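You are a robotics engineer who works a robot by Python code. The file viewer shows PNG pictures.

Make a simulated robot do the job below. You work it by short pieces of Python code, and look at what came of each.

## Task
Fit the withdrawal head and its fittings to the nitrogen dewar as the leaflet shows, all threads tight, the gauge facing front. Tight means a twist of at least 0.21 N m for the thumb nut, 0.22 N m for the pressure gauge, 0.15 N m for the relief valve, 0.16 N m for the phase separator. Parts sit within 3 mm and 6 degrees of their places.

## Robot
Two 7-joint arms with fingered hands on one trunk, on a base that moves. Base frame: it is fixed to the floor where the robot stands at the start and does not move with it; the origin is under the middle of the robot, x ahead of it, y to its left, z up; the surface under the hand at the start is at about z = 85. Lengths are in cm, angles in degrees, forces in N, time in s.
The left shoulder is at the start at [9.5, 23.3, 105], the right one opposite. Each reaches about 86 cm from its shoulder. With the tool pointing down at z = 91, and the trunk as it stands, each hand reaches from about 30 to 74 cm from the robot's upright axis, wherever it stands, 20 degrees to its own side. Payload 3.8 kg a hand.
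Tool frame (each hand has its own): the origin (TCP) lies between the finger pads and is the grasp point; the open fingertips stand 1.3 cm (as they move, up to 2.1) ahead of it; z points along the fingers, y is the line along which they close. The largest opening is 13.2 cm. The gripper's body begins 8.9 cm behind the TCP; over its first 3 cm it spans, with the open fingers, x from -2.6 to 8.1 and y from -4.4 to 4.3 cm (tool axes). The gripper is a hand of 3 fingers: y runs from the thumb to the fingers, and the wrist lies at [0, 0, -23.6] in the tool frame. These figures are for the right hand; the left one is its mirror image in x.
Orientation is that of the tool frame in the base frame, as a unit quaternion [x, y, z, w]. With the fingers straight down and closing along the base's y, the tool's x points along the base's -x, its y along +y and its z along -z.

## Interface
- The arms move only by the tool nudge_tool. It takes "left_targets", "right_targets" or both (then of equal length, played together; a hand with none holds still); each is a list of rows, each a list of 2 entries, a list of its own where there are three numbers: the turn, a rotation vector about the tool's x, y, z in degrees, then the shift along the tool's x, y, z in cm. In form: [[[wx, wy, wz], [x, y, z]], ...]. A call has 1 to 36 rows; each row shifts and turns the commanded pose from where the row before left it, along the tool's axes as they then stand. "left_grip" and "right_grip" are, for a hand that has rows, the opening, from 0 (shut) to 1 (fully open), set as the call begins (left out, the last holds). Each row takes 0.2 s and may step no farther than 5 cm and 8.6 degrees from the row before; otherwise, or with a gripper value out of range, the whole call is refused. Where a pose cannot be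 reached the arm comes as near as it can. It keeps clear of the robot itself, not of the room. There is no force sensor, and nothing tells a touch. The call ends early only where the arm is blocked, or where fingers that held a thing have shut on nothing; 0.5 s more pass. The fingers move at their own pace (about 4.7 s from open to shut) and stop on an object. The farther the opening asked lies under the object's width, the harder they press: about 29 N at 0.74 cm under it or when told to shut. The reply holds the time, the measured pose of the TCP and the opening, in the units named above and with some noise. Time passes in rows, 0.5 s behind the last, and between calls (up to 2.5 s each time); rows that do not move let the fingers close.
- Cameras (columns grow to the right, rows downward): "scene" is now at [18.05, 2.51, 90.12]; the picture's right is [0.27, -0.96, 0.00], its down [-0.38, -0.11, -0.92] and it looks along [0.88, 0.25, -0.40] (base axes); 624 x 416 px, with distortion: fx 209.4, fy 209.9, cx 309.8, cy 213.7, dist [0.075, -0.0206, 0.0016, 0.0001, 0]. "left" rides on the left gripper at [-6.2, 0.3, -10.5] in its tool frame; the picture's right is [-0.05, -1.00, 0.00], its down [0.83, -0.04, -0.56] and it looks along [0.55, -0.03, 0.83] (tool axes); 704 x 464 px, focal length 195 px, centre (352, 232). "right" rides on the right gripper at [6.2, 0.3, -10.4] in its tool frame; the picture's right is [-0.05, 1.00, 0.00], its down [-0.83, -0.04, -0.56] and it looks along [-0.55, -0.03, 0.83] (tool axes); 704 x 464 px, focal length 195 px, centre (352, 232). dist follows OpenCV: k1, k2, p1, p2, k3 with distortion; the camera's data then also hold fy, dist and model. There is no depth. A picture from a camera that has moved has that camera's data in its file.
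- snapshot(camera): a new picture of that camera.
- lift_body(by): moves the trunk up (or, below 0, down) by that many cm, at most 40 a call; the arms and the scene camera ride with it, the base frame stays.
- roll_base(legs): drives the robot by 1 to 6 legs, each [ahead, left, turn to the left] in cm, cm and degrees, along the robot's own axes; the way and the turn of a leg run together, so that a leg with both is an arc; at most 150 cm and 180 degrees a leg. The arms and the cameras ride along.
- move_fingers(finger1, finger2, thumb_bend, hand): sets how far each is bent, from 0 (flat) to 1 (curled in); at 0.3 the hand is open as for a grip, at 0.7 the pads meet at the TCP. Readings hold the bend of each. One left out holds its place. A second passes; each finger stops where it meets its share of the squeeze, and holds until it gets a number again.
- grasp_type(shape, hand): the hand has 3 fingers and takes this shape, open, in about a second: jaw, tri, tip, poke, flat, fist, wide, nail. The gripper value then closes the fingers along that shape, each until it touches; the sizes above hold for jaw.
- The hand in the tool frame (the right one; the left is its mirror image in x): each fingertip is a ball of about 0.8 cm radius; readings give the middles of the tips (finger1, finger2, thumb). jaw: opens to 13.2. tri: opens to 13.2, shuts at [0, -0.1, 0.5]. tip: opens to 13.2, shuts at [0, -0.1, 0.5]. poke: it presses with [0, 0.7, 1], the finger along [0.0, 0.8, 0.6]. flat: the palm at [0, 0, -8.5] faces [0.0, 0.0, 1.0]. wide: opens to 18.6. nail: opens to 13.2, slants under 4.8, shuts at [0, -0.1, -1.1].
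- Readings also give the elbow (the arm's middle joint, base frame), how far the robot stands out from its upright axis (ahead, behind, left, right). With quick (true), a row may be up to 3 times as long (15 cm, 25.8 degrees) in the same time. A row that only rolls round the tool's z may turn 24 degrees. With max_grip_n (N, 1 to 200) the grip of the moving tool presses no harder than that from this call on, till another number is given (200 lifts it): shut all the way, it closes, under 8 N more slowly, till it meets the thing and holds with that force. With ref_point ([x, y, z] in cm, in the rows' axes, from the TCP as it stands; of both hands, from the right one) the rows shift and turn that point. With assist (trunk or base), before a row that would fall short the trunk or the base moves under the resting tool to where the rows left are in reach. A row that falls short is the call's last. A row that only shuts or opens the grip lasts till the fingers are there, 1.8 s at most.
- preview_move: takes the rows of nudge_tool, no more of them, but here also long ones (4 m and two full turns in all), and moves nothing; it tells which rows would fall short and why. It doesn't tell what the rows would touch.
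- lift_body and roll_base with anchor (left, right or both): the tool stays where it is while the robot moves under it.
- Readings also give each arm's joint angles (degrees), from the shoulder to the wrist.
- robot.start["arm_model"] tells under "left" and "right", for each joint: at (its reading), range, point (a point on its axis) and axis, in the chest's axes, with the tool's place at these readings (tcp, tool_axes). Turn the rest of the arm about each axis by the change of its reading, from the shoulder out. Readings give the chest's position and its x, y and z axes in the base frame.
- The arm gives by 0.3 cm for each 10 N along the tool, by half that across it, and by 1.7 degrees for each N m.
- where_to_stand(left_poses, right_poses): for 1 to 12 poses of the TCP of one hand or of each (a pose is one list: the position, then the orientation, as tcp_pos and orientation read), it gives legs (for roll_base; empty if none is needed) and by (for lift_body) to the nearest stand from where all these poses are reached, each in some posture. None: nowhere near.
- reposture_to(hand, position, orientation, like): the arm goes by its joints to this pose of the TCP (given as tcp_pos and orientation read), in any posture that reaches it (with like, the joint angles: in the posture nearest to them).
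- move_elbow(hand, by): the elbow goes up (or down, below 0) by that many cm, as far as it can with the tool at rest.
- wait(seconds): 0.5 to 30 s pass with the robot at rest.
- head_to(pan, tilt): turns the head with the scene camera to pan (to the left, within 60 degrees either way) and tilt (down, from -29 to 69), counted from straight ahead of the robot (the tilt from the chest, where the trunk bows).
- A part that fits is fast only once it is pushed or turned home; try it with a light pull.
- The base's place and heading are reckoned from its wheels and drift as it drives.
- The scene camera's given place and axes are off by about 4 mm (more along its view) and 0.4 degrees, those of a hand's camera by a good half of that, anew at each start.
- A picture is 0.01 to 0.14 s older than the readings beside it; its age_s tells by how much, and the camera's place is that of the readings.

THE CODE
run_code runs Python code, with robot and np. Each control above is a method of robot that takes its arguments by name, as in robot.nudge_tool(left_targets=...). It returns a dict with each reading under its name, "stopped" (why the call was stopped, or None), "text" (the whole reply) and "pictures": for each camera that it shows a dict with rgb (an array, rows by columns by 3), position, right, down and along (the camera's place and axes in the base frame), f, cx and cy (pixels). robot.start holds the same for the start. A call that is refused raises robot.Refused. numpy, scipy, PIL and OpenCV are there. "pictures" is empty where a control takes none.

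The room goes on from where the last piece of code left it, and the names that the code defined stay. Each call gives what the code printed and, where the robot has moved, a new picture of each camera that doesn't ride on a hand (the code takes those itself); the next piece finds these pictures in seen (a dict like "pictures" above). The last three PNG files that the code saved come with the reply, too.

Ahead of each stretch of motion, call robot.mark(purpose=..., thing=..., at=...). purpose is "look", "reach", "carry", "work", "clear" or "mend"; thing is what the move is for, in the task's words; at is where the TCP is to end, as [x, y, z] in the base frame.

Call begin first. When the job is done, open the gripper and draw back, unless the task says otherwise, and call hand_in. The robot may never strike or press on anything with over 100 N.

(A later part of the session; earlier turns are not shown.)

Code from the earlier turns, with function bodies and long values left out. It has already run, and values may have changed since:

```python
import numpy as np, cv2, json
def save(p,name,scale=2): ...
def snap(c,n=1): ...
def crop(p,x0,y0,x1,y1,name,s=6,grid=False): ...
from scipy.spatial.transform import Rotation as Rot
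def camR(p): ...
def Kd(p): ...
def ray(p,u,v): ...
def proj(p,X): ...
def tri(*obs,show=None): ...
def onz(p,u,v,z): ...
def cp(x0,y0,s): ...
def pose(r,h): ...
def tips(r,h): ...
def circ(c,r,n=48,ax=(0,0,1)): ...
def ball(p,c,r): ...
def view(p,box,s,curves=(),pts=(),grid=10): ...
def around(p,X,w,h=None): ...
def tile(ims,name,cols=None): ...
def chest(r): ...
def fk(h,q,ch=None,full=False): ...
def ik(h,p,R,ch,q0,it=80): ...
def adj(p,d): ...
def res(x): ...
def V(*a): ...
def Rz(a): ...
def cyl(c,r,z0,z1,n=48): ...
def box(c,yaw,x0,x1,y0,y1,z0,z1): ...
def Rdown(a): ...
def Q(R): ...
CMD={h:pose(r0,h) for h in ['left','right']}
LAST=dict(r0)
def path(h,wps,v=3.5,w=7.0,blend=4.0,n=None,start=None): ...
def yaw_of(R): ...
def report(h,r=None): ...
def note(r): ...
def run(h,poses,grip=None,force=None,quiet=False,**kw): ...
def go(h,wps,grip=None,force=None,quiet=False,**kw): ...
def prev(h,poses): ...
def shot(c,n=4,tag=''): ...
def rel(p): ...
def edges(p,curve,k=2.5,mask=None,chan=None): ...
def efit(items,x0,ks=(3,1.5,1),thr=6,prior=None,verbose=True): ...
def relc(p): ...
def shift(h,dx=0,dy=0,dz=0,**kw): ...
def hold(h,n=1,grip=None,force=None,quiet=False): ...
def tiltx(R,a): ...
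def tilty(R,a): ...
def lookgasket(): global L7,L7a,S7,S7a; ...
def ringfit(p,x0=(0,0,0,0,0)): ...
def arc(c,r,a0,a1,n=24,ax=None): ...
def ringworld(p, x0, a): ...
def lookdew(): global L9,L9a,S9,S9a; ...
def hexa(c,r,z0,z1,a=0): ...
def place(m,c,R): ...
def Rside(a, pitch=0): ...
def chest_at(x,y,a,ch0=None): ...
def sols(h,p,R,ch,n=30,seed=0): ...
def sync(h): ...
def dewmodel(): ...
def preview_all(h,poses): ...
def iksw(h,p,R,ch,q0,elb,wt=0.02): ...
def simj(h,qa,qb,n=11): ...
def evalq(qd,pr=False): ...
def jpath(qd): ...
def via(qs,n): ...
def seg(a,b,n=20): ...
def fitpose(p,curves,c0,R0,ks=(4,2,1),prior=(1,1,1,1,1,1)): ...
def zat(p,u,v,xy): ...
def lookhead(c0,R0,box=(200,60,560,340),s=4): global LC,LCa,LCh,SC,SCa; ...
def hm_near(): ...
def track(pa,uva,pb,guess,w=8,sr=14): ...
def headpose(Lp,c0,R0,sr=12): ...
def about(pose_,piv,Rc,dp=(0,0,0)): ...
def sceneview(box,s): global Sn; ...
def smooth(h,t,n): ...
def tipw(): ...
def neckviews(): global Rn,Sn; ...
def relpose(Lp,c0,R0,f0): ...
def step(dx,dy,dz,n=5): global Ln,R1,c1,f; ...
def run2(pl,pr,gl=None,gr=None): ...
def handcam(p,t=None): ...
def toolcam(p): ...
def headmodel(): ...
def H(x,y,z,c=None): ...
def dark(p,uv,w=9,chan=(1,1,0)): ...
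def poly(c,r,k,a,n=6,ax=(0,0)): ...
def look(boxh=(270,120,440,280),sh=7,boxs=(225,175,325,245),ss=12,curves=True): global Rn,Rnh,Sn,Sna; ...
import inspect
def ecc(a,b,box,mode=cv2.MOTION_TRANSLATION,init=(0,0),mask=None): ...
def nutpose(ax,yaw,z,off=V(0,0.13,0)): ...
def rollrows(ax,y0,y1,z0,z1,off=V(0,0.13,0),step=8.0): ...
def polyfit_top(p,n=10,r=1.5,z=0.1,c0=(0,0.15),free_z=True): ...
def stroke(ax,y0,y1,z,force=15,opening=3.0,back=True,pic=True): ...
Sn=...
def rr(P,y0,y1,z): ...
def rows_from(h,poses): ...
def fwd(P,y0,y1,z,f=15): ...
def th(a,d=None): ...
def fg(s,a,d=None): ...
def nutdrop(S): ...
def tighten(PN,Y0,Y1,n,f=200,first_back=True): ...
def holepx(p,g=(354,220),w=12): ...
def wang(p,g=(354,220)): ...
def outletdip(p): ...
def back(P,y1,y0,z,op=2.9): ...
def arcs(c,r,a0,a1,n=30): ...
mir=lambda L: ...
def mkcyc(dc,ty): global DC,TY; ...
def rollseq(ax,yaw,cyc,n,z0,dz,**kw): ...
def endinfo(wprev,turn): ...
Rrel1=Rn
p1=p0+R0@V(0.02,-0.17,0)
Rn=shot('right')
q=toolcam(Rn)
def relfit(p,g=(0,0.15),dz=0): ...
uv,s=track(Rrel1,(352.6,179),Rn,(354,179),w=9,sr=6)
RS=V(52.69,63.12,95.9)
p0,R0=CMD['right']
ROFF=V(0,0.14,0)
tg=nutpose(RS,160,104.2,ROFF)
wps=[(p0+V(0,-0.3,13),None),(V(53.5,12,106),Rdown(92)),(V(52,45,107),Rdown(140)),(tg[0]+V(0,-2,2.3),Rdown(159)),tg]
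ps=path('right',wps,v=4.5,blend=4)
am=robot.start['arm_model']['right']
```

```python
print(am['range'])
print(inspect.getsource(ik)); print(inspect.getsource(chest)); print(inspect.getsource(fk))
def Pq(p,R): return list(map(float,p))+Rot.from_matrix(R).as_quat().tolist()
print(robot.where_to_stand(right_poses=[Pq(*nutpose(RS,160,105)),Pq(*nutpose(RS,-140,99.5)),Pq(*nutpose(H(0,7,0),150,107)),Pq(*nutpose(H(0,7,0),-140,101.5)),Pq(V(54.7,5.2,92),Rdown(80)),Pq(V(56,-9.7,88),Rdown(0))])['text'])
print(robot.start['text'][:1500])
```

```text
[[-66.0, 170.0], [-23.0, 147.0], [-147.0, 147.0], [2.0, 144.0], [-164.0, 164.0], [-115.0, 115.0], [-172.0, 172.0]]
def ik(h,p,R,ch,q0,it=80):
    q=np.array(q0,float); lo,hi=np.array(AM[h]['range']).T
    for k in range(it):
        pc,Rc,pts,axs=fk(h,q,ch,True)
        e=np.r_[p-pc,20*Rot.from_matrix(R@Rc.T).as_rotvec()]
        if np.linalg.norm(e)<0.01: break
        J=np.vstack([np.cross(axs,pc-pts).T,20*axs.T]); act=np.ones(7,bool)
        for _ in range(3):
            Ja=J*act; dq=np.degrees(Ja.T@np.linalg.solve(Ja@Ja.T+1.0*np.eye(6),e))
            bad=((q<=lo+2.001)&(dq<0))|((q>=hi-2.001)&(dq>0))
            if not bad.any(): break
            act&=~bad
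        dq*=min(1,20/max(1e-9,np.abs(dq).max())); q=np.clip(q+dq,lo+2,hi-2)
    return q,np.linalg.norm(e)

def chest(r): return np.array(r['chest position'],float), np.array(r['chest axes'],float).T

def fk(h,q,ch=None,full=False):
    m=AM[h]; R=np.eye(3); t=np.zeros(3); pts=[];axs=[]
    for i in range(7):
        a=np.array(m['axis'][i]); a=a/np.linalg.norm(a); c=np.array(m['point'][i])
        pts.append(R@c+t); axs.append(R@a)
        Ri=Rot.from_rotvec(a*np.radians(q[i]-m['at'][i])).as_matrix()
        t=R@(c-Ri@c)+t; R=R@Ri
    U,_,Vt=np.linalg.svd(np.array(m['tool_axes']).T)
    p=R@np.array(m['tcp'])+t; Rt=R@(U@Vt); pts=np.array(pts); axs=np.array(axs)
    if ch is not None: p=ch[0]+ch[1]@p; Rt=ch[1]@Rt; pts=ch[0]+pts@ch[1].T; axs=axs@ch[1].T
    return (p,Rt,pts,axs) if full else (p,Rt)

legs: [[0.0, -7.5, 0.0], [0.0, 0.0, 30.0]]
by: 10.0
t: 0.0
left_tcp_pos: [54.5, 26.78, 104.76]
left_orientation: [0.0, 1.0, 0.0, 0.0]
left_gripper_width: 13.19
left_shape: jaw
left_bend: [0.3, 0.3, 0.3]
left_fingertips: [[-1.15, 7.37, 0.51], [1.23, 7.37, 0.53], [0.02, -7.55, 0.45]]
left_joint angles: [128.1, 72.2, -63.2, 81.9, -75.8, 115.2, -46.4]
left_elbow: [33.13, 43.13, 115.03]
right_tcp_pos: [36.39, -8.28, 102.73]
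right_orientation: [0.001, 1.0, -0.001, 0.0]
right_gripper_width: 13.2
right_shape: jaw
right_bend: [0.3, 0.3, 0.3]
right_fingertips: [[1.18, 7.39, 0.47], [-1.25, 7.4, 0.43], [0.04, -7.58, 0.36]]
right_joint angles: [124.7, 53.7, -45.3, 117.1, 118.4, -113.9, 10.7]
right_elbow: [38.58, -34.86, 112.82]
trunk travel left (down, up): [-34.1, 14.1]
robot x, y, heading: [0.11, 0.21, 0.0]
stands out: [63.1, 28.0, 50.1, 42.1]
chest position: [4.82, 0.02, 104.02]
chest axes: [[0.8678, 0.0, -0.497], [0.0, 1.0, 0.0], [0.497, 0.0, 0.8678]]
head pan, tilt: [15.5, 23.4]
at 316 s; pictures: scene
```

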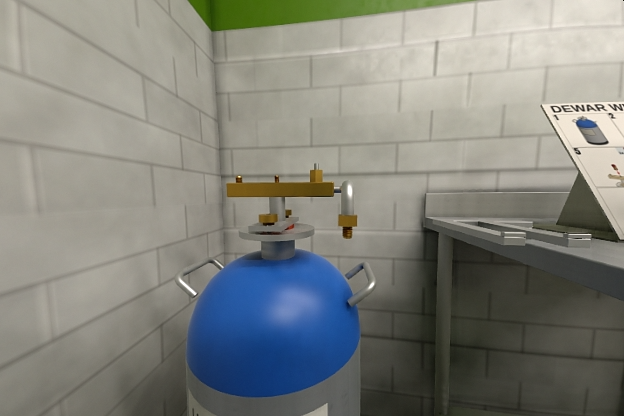

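```python
p0,R0=CMD['right']; ch=chest(LAST)
def chain(ps,ch,every=3):
    q=np.array(LAST['right_joint angles'])
    for i,(p,R) in enumerate(ps):
        q,e=ik('right',p,R,ch,q)
        if i%every==0 or i==len(ps)-1: print('   ',p,np.round(q),round(e,2))
def relpath(yaw,zc,zh,X=RS,xm=52):
    tg=nutpose(X,yaw,zh,ROFF)
    return path('right',[(p0+V(0,-0.3,11),None),(V(54,12,zc-1),Rdown(76+(yaw-76)*0.15)),(V(xm,45,zc),Rdown(76+(yaw-76)*0.72)),(V(tg[0][0],tg[0][1]-2,max(zc,zh)),Rdown(yaw-1)),tg],v=4.5,blend=4)
chain(relpath(160,107,104.2),ch)
for yaw,zc,zh in [(160,104.5,104.2),(140,107,104.2),(140,104.5,104.2),(100,104.5,104.2)]:
    print(yaw,zc,zh); prev('right',relpath(yaw,zc,zh))
print('gauge'); prev('right',relpath(100,107,106,H(0,7,0))); chain(relpath(100,107,106,H(0,7,0)),ch,30)
```

```text
[55.66 -2.06 91.92] [ 107.  135.  -84.   92.  110.  -90. -158.] 0.0
    [ 55.35   0.36 101.99] [ 107.  132.  -65.   87.  109. -108. -156.] 0.0
    [ 54.01  12.46 105.78] [  97.  125.  -42.   98.  118. -113. -143.] 0.0
    [ 53.2   25.27 106.4 ] [  39.  124.   17.  100.  127. -105. -143.] 0.01
    [ 52.42  38.11 106.79] [  15.  145.   33.   94.  141.  -91. -158.] 0.0
    [ 52.27  50.97 107.  ] [ -33.  145.   99.   83.  117. -103. -152.] 5.47
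    [ 52.74  62.25 105.6 ] [ -35.  145.   99.   81.  113.  -89. -159.] 15.82
    [ 52.74  63.25 104.2 ] [ -37.  145.   99.   82.  112.  -87. -158.] 16.63
160 104.5 104.2
every row is in reach
140 107 104.2
right hand would fall short: row 15, 16, 17, 18, 19, 20 (row 15: joint 2 at its end (1 is at the shoulder); short by 0.4 cm and 0.0 degrees; another posture of the arm reaches the last pose; with assist the robot looks for a place from which the rows are in reach)
140 104.5 104.2
every row is in reach
100 104.5 104.2
every row is in reach
gauge
right hand would fall short: row 15, 16, 17, 18, 19, 20, 21 (row 15: joint 2 at its end (1 is at the shoulder); short by 1.3 cm and 1.0 degrees; another posture of the arm reaches the last pose; with assist the robot looks for a place from which the rows are in reach)
    [55.66 -2.06 91.94] [ 107.  135.  -83.   92.  110.  -90. -158.] 0.0
    [ 52.06  70.12 106.  ] [-37. 145. 101.  79. 109. -82. -92.] 23.63
at 319 s; pictures: scene
```

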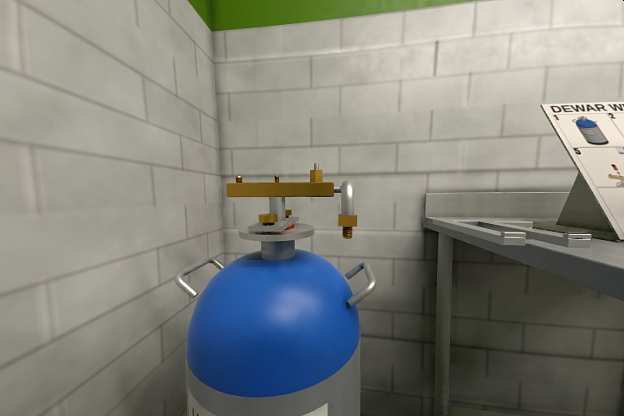

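```python
def relpath(yaw,zh,X=RS,zc=100.5):
    tg=nutpose(X,yaw,zh,ROFF); f=lambda k:Rdown(76+(yaw-76)*k)
    return path('right',[(p0+V(0,-0.3,10.3),None),(V(55,12,zc),f(0.15)),(V(54,38,zc+0.5),f(0.6)),(V(53,51,zh+0.5),f(0.82)),(V(tg[0][0],tg[0][1]-2,zh+0.5),Rdown(yaw-2)),tg],v=4.5,blend=3)
psr=relpath(156,104.1); prev('right',psr); chain(psr,ch)
psg=relpath(150,106,H(0,7,0),101); prev('right',psg); chain(psg,ch,4)
```

```text
every row is in reach
    [55.66 -2.06 91.96] [ 107.  135.  -83.   92.  110.  -90. -158.] 0.0
    [ 55.49   1.45 100.5 ] [ 107.  132.  -67.   90.  110. -105. -155.] 0.0
    [ 54.9   14.62 100.55] [ 109.  123.  -59.  106.  114. -106. -141.] 0.0
    [ 54.39  27.8  100.8 ] [ 113.  104.  -52.  111.  114. -110. -133.] 0.0
    [ 53.78  40.86 101.79] [ 121.   80.  -54.  105.  111. -113. -133.] 0.0
    [ 52.94  53.64 104.6 ] [ 133.   59.  -63.   87.  108. -113. -145.] 0.0
    [ 52.75  63.25 104.1 ] [ 136.   42.  -65.   69.  103. -112. -159.] 0.0
every row is in reach
    [55.66 -2.06 91.93] [ 107.  135.  -84.   92.  110.  -90. -158.] 0.0
    [ 55.3    5.54 100.77] [ 108.  130.  -64.   96.  112. -106. -149.] 0.0
    [ 54.58  22.83 101.21] [ 111.  112.  -53.  109.  115. -109. -134.] 0.0
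    [ 53.85  39.97 102.28] [ 123.   82.  -56.  105.  112. -113. -130.] 0.0
    [ 52.68  56.46 106.5 ] [ 138.   54.  -67.   80.  110. -113. -142.] 0.0
    [ 51.99  70.22 106.  ] [ 143.   26.  -71.   44.  102. -111. -162.] 0.0
at 322 s; pictures: scene
```

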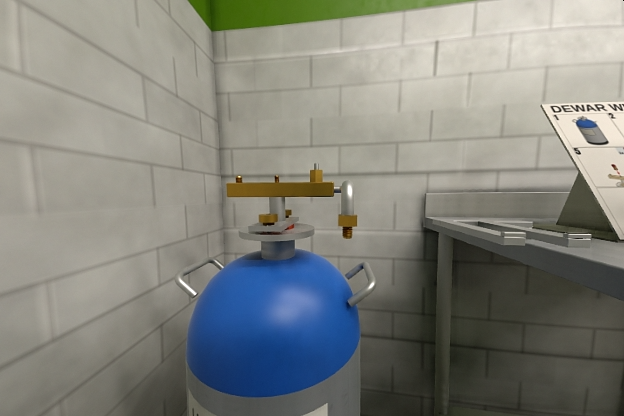

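```python
run('right',psr)
look(boxh=(300,130,410,250),sh=9,boxs=(245,120,325,200),ss=12,curves=False); print(relfit(Rn))
```

```text
t=328.8 right p=[ 52.9   63.42 104.29] yaw=155.9 dp=[0.15 0.17 0.19] dR=[ 0.    0.   -0.13] w=1.82 q=[140.1, 42.7, -73.5, 67.9, 108.2, -107.8, -160.4] elb=[47.93, 35.74, 117.96]
(array([0.02, 0.22]), array([0.03, 0.21]))
at 330 s; pictures: scene, a.png, b.png
```

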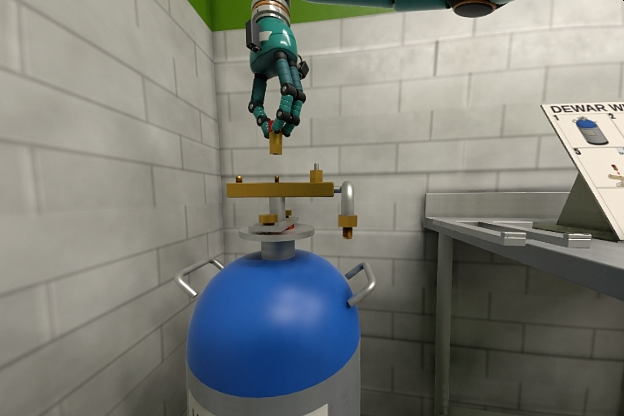

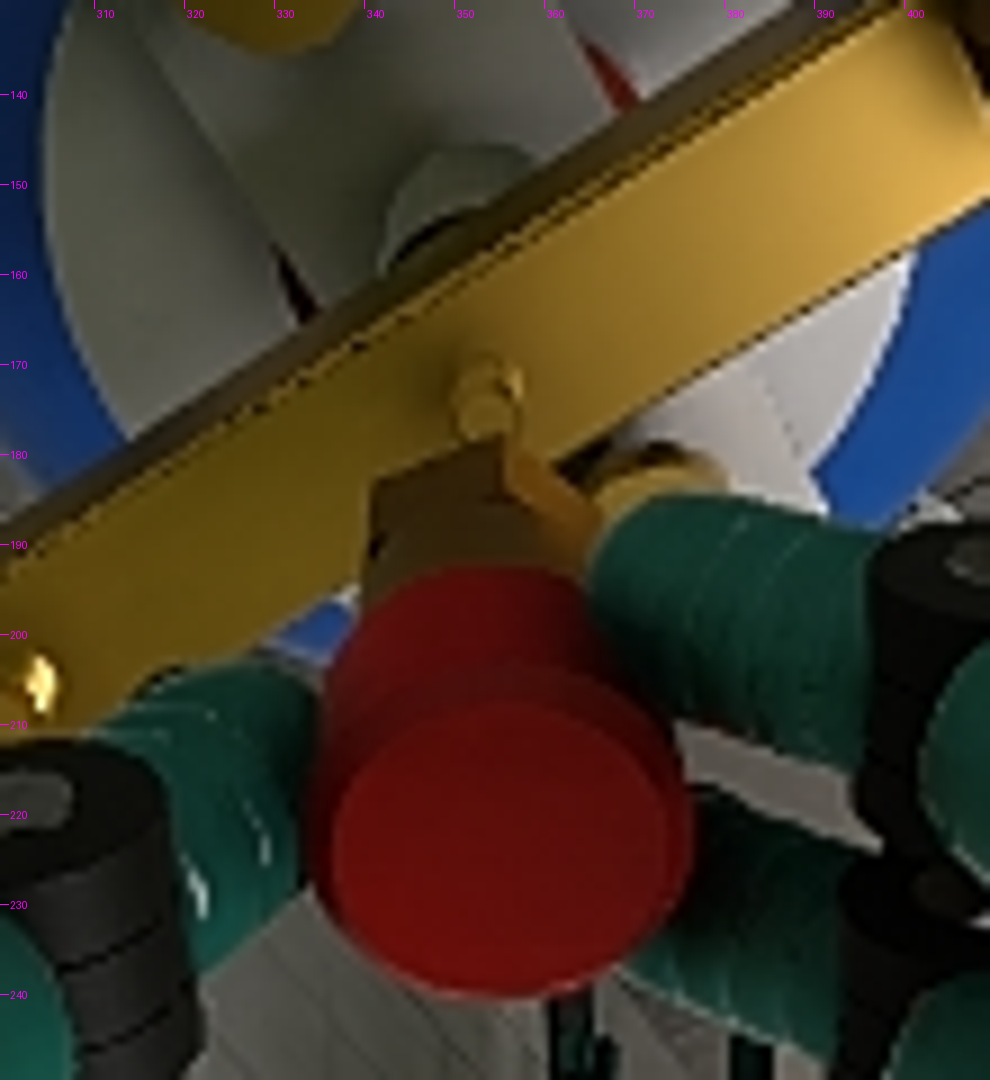

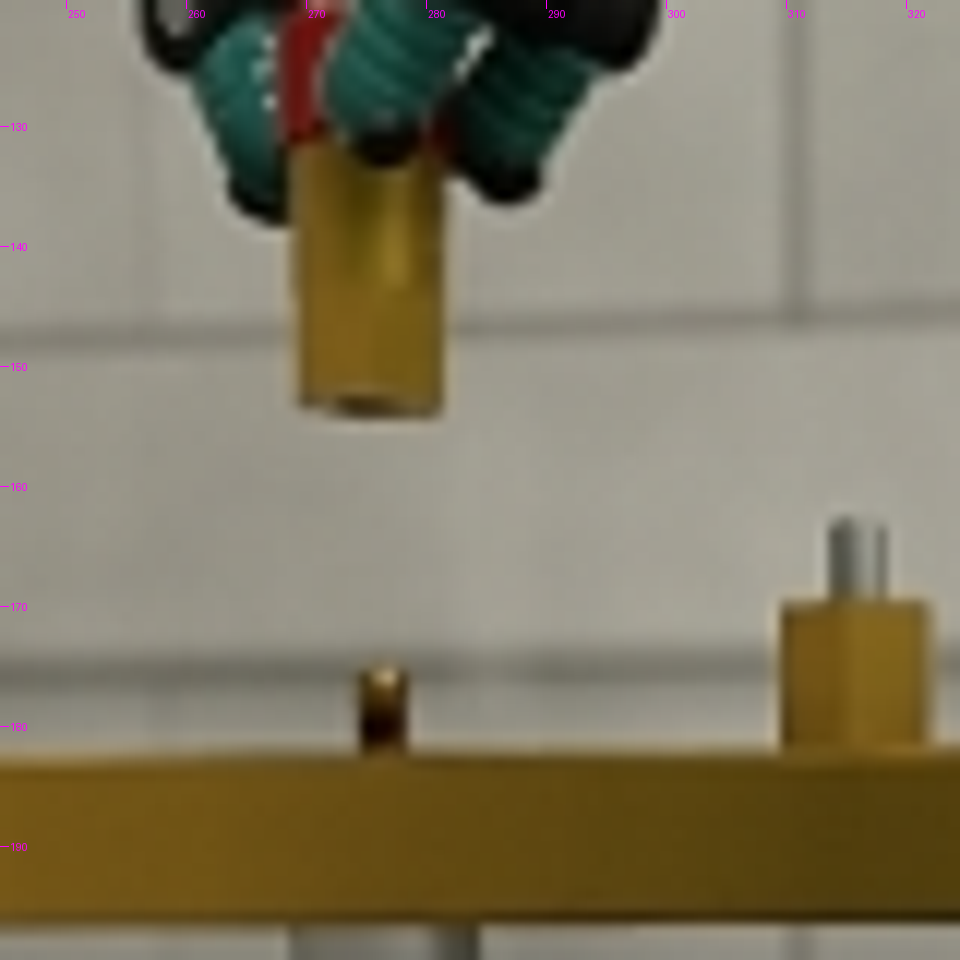

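```python
st=onz(toolcam(Rn),353.3,175.7,8.45); bot=V(-0.02,0.17,4.7); print('stud in tool',st)
p0,R0=CMD['right']; dv=R0@(st-bot); print('hand cam says',dv)
print('vertical in scene',proj(Sna,RS),proj(Sna,RS+V(0,0,3.75)), 'scene right',Sna['right'])
lat=((276.4+proj(Sna,RS+V(0,0,3.75))[0][0]-proj(Sna,RS)[0][0])-275.4)/5.7; print('scene says right by',lat,'hand says',dv@V(0.37,-0.93,0))
p1=p0+V(dv[0],dv[1],-3.35)
run('right',smooth('right',(p1,R0),4))
look(boxh=(300,130,410,250),sh=9,boxs=(255,140,300,190),ss=20,curves=False)
```

```text
stud in tool [0.12 0.19 8.45]
hand cam says [ 0.12 -0.08 -3.75]
vertical in scene [[276.92 175.31]] [[276.35 153.28]] scene right [ 0.23 -0.97 -0.01]
scene says right by 0.07482233774295996 hand says 0.11886513760331846
t=334.0 right p=[ 52.93  63.21 100.77] yaw=155.7 dp=[0.06 0.04 0.02] dR=[-0.14 -0.09 -0.35] w=1.82 q=[136.2, 44.4, -73.3, 73.4, 106.7, -104.6, -158.1] elb=[48.95, 34.85, 116.1]
at 335 s; pictures: scene, a.png, b.png
```

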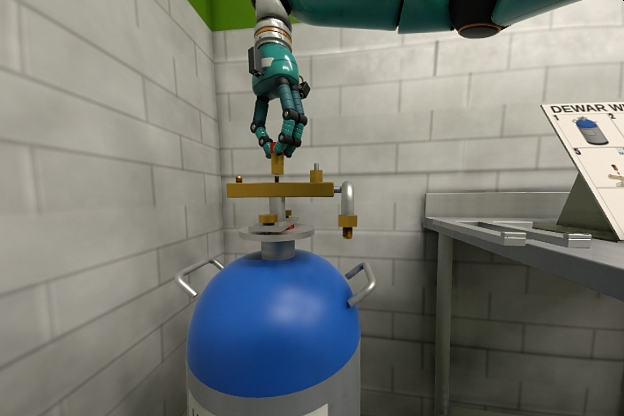

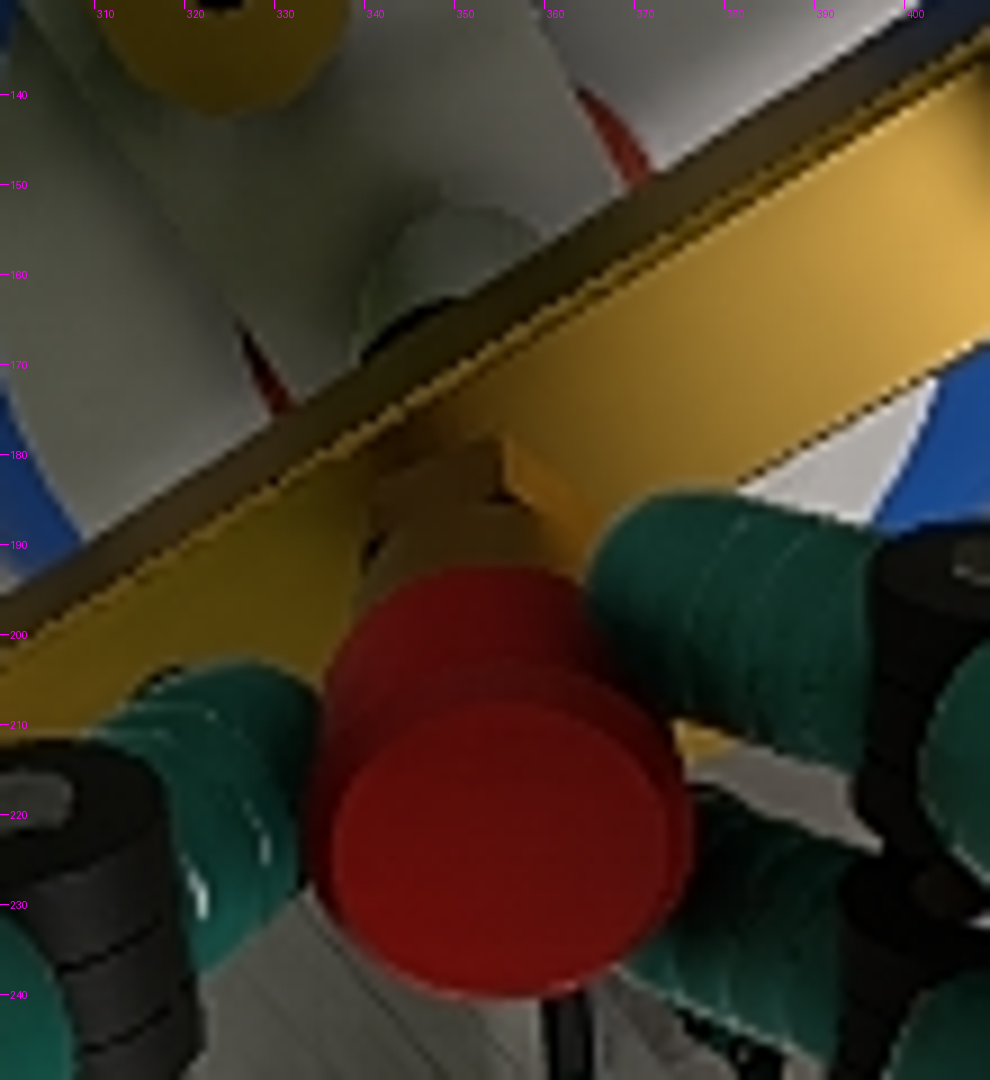

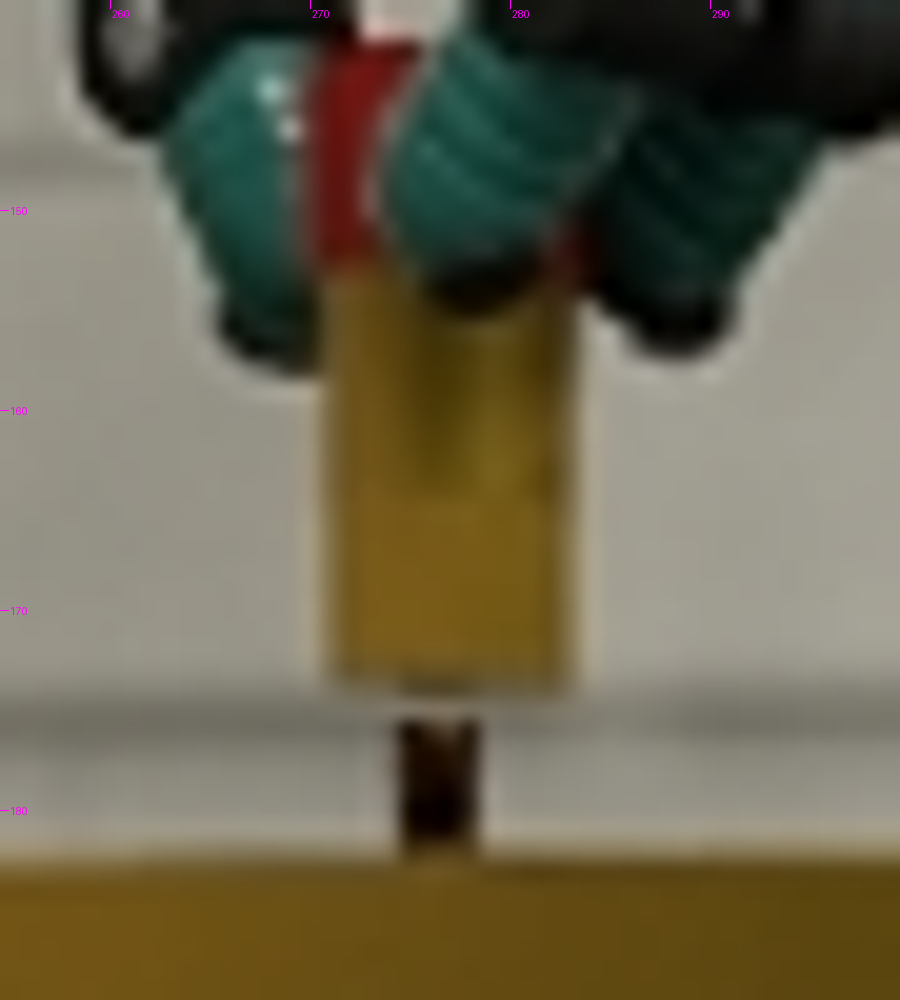

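```python
p0,R0=CMD['right']; p1=p0+0.1*V(-0.37,0.93,0); Sprev=Sn
run('right',[(p1+V(0,0,-z),R0) for z in (0.1,0.35,0.65,0.95,1.15)])
look(boxh=(300,130,410,250),sh=9,boxs=(255,140,300,190),ss=20,curves=False); print(relfit(Rn))
print(ecc(Sprev,Sn,(250,60,310,140),init=(0,5))[0]/5.8,ecc(Sprev,Sn,(238,229,318,262))[0]/5.8)
```

```text
t=339.3 right p=[52.79 63.42 99.79] yaw=155.9 dp=[-0.04  0.16  0.19] dR=[-0.14 -0.09 -0.13] w=1.83 q=[135.2, 44.4, -73.3, 74.7, 106.1, -103.6, -157.4] elb=[48.88, 34.93, 115.59]
(array([0.01, 0.18]), array([0.02, 0.16]))
[-0.18  1.08] [ 0.01 -0.01]
at 340 s; pictures: scene, a.png, b.png
```

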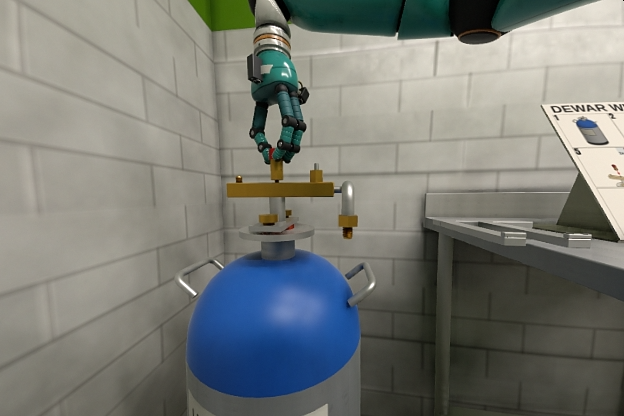

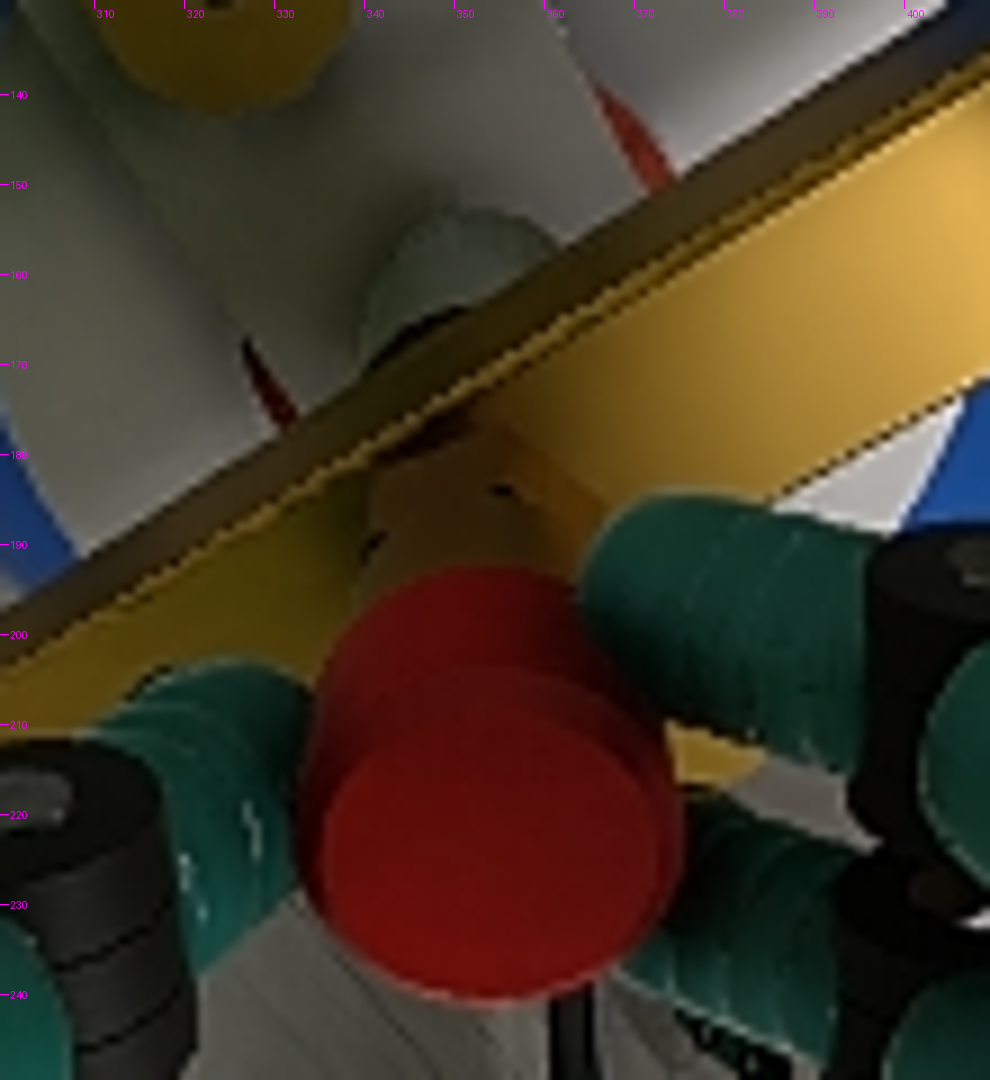

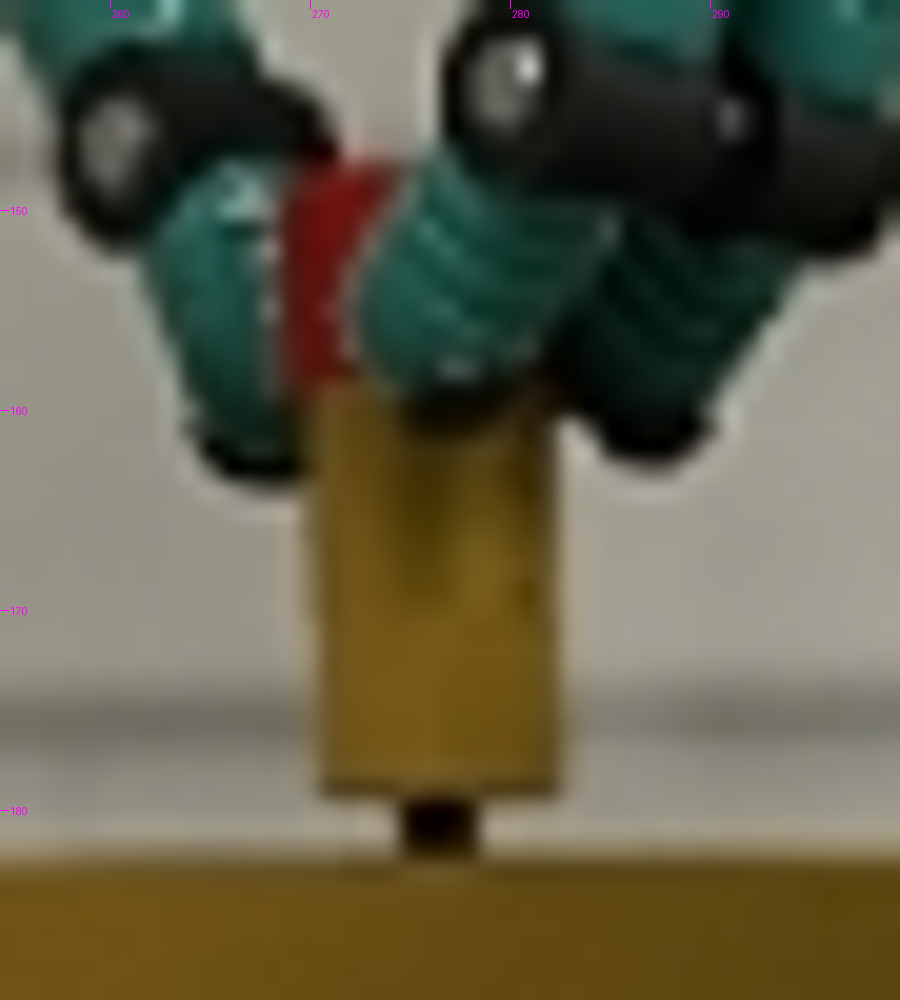

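```python
robot.mark(purpose='work',thing='relief valve',at=[52.75,63.2,99.3])
YW={'y':156.0}
def spin(ang,dz=0,off=None,pre=0,grip=None,force=None,step=22,dxy=None):
    """roll about the tool's z by ang (clockwise from above >0); first row may carry a small shift"""
    p,R=CMD['right']; s=np.sign(ang); a=abs(ang); first=min(8,a)
    rest=a-first; last=min(10,rest); n=int(np.ceil((rest-last)/step-1e-9))
    angs=[first]+[(rest-last)/n]*n if n else [first]
    if last>0: angs.append(last)
    sh=V(0,0,dz)+(V(dxy[0],dxy[1],0) if dxy is not None else 0)
    rows=[[[0,0,0],[0,0,0]]]*pre+[[[0,0,float(s*x)],(sh.tolist() if i==0 else [0,0,0])] for i,x in enumerate(angs)]
    kw=dict(right_targets=rows)
    o=V(0,0,0) if off is None else off
    if off is not None: kw['ref_point']=[float(v) for v in off]
    if grip is not None: kw['right_grip']=grip/13.2
    if force is not None: kw['max_grip_n']=force
    r=robot.nudge_tool(**kw); R1=R@Rot.from_euler('z',ang,degrees=True).as_matrix()
    CMD['right']=(p+R@(sh+o)-R1@o,R1); note(r); YW['y']-=ang
    if r['stopped']: print(r['text']); report('right'); raise RuntimeError('stopped')
    report('right')
spin(312,dz=0.04,off=V(0.01,0.16,0))
look(boxh=(300,150,410,250),sh=9,boxs=(255,140,300,190),ss=20,curves=False); print(relfit(Rn))
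```

```text
t=343.8 right p=[52.59 63.28 99.62] yaw=-156.3 dp=[-0.11  0.03  0.06] dR=[ 0.02 -0.11 -0.35] w=1.8 q=[155.5, 44.1, -109.4, 75.2, 130.2, -85.0, 145.3] elb=[44.58, 34.53, 124.13]
(array([-0.02,  0.2 ]), array([0.02, 0.17]))
at 344 s; pictures: scene, a.png, b.png
```

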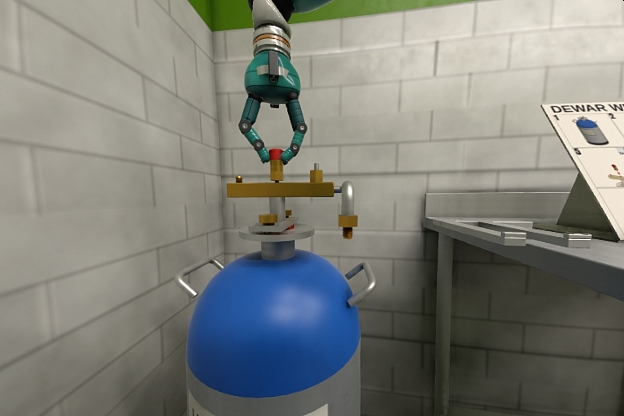

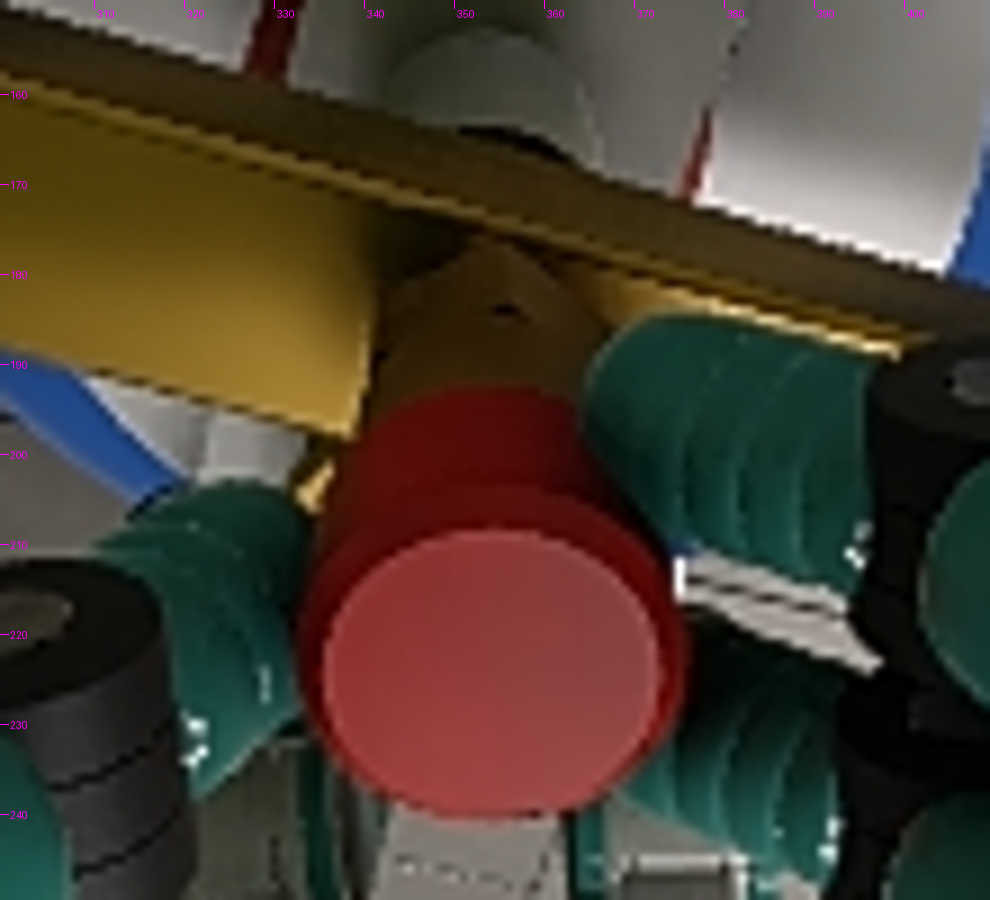

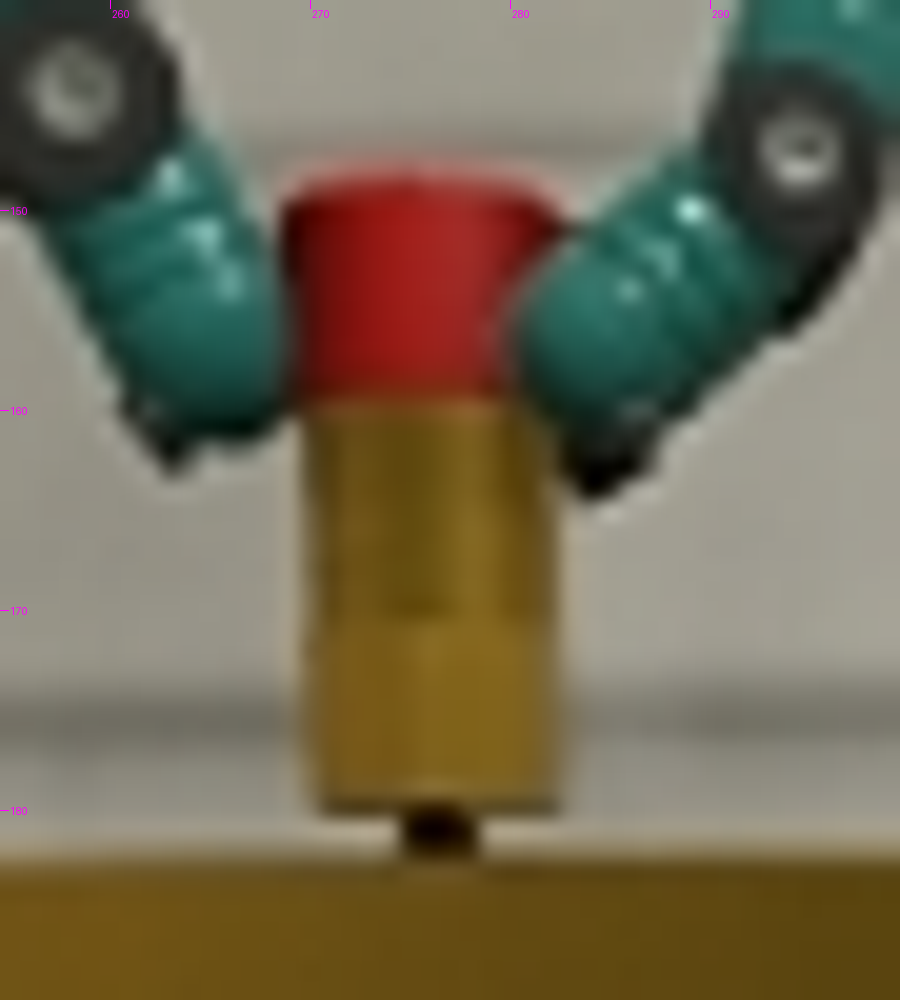

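```python
def relgap(S):
    im=S['rgb'].astype(float); b=im[...,2]
    def edge(cols,r0,r1,up):
        pr=b[r0:r1,cols].mean(1); lo,hi=(pr[-2:].mean(),pr[:2].mean()); return r0-0.5+((pr-lo)/(hi-lo)).sum()
    a=ecc(Sprev,S,(300,160,365,245))[0]; t=ecc(Srel,S,(271,145,279,175),init=(0,a[1]+1))[0]
    return (t[1]-a[1])/5.75
Srel=Sn; Sprev=Sn
spin(-312,dz=0.02,off=V(0.01,0.16,0),pre=2,grip=2.9)
Rn=shot('right',1); a,b=relfit(Rn); print(a,b); c=(a+b)/2
e=c-np.array([0.01,0.17]); 
p0,R0=CMD['right']; run('right',[(p0+R0@V(e[0],e[1],0.0)*0.8,R0)]*2,grip=0,force=20,quiet=True)
Rb=shot('right',1)
spin(312,dz=0.1,off=V(0.01,0.16,0))
look(boxh=(300,150,410,250),sh=9,boxs=(255,140,300,190),ss=20,curves=False); print(relfit(Rn),relgap(Sn))
tile([view(p,(320,160,390,250),8) for p in (Rb,Rn)],'a.png',2)
```

```text
t=348.7 right p=[52.78 63.22 99.55] yaw=156.1 dp=[-0.05 -0.04  0.01] dR=[0.25 0.06 0.1 ] w=2.94 q=[134.5, 44.5, -72.5, 75.0, 105.7, -103.6, -157.6] elb=[49.03, 34.48, 115.3]
[0.02 0.16] [0.03 0.12]
t=354.2 right p=[52.78 63.27 99.43] yaw=-156.2 dp=[ 0.06  0.   -0.01] dR=[ 0.22  0.05 -0.23] w=1.75 q=[155.3, 44.3, -109.5, 75.7, 130.1, -84.3, 145.2] elb=[44.71, 34.55, 124.0]
(array([-0.07,  0.07]), array([0.02, 0.1 ])) 0.08925462805706522
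at 356 s; pictures: scene, b.png, a.png
```

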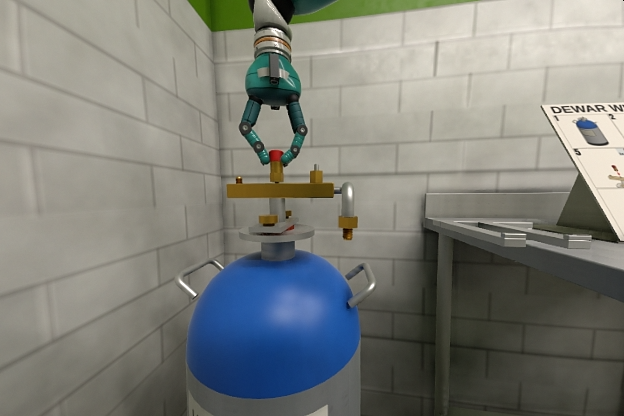

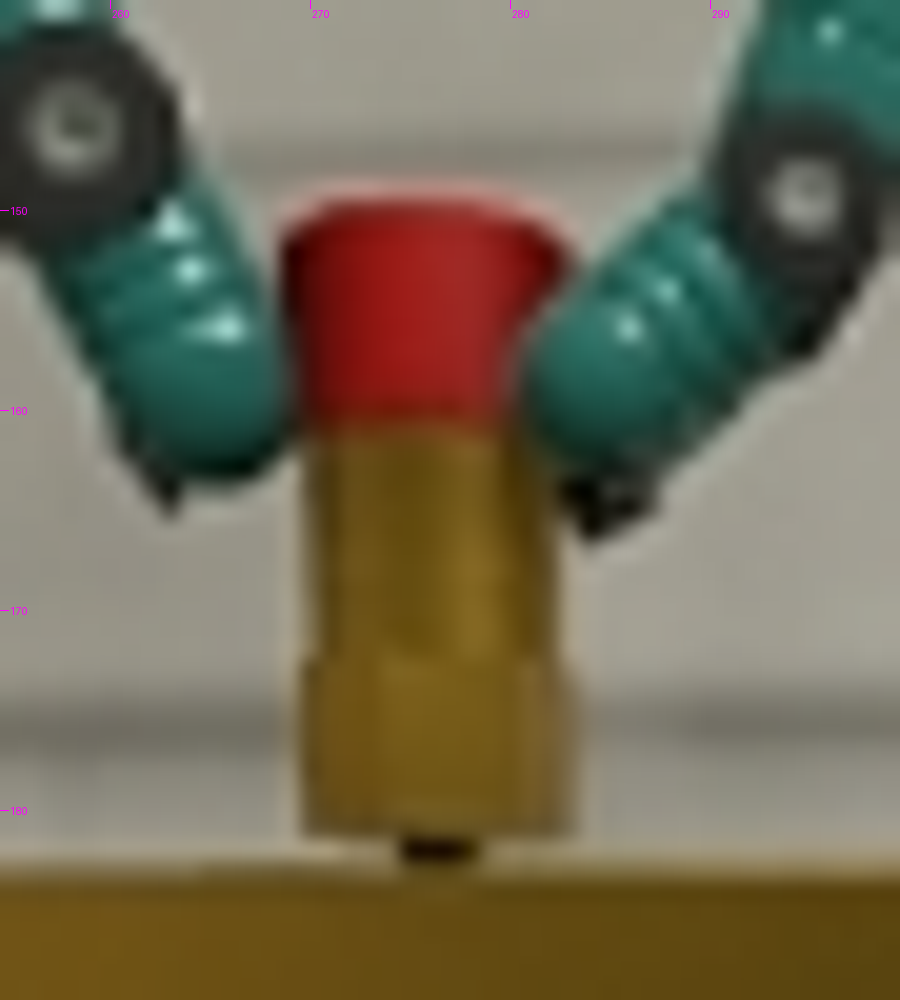

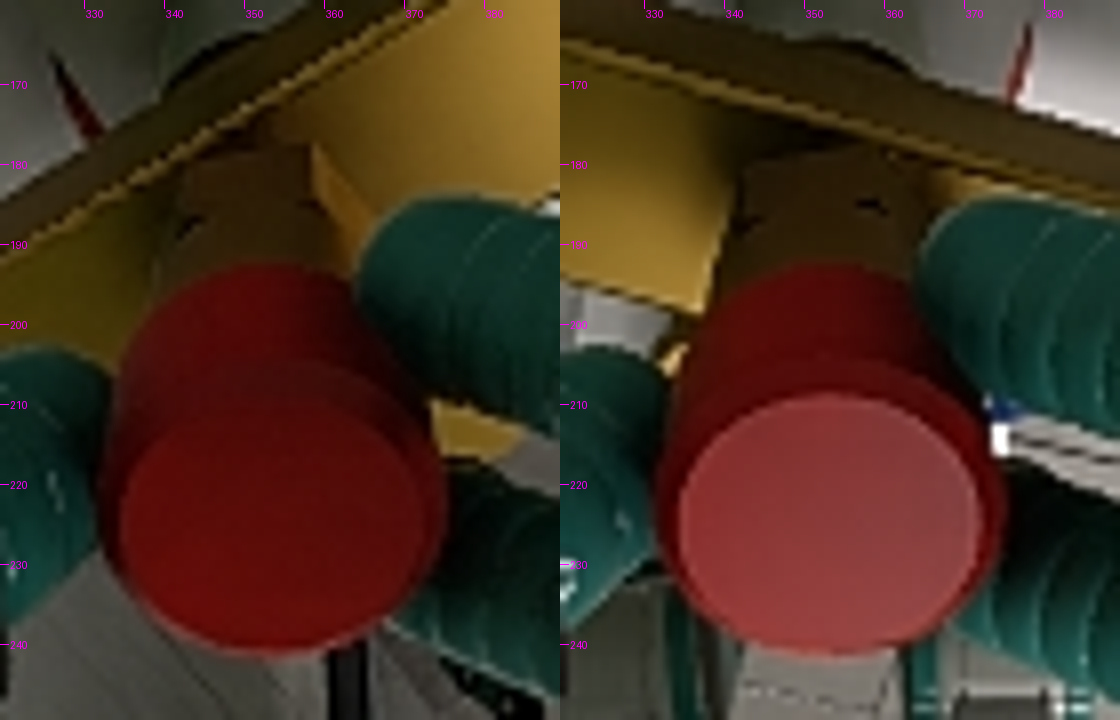

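```python
RO=V(0.01,0.14,0); ims=[]
for k in range(2):
    spin(-312,dz=-0.03,off=RO,pre=2,grip=2.9)
    Rb=shot('right',1)
    spin(312,dz=0.1,off=RO,pre=2,grip=0,force=20)
    Rn=shot('right',1); Sn=shot('scene',1); print(relgap(Sn)); ims+=[Rb,Rn]
print(relfit(Rb),relfit(Rn))
def bright(im,g=0.6): return im.point(lambda v:int(255*(v/255)**g))
tile([bright(view(p,(325,165,385,215),8)) for p in ims],'a.png',2); view(shot('scene'),(255,140,300,190),20).save('b.png')
```

```text
t=360.8 right p=[52.79 63.26 99.67] yaw=156.0 dp=[-0.04 -0.02  0.2 ] dR=[ 0.02  0.11 -0.01] w=2.84 q=[133.4, 44.2, -70.7, 75.1, 104.5, -104.8, -157.1] elb=[49.46, 35.03, 114.99]
t=366.1 right p=[52.7  63.26 99.41] yaw=-156.3 dp=[-0.02 -0.01  0.04] dR=[ 0.02 -0.11 -0.35] w=1.81 q=[155.4, 44.3, -109.4, 75.7, 129.9, -84.6, 145.5] elb=[44.9, 34.11, 124.05]
0.2091117527173913
t=370.8 right p=[52.8  63.32 99.44] yaw=156.1 dp=[-0.03  0.04  0.04] dR=[-0.09  0.14  0.1 ] w=2.96 q=[134.1, 44.4, -71.8, 75.1, 105.2, -104.1, -157.3] elb=[49.02, 34.7, 115.16]
t=375.7 right p=[52.7  63.27 99.29] yaw=-156.2 dp=[-0.02  0.   -0.01] dR=[-0.11 -0.02 -0.23] w=1.76 q=[154.8, 44.2, -108.6, 75.4, 129.4, -85.2, 145.7] elb=[44.99, 34.32, 123.86]
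0.3520481275475543
(array([0.09, 0.09]), array([0.08, 0.08])) (array([-0.  ,  0.04]), array([0.04, 0.12]))
at 376 s; pictures: scene, a.png, b.png
```

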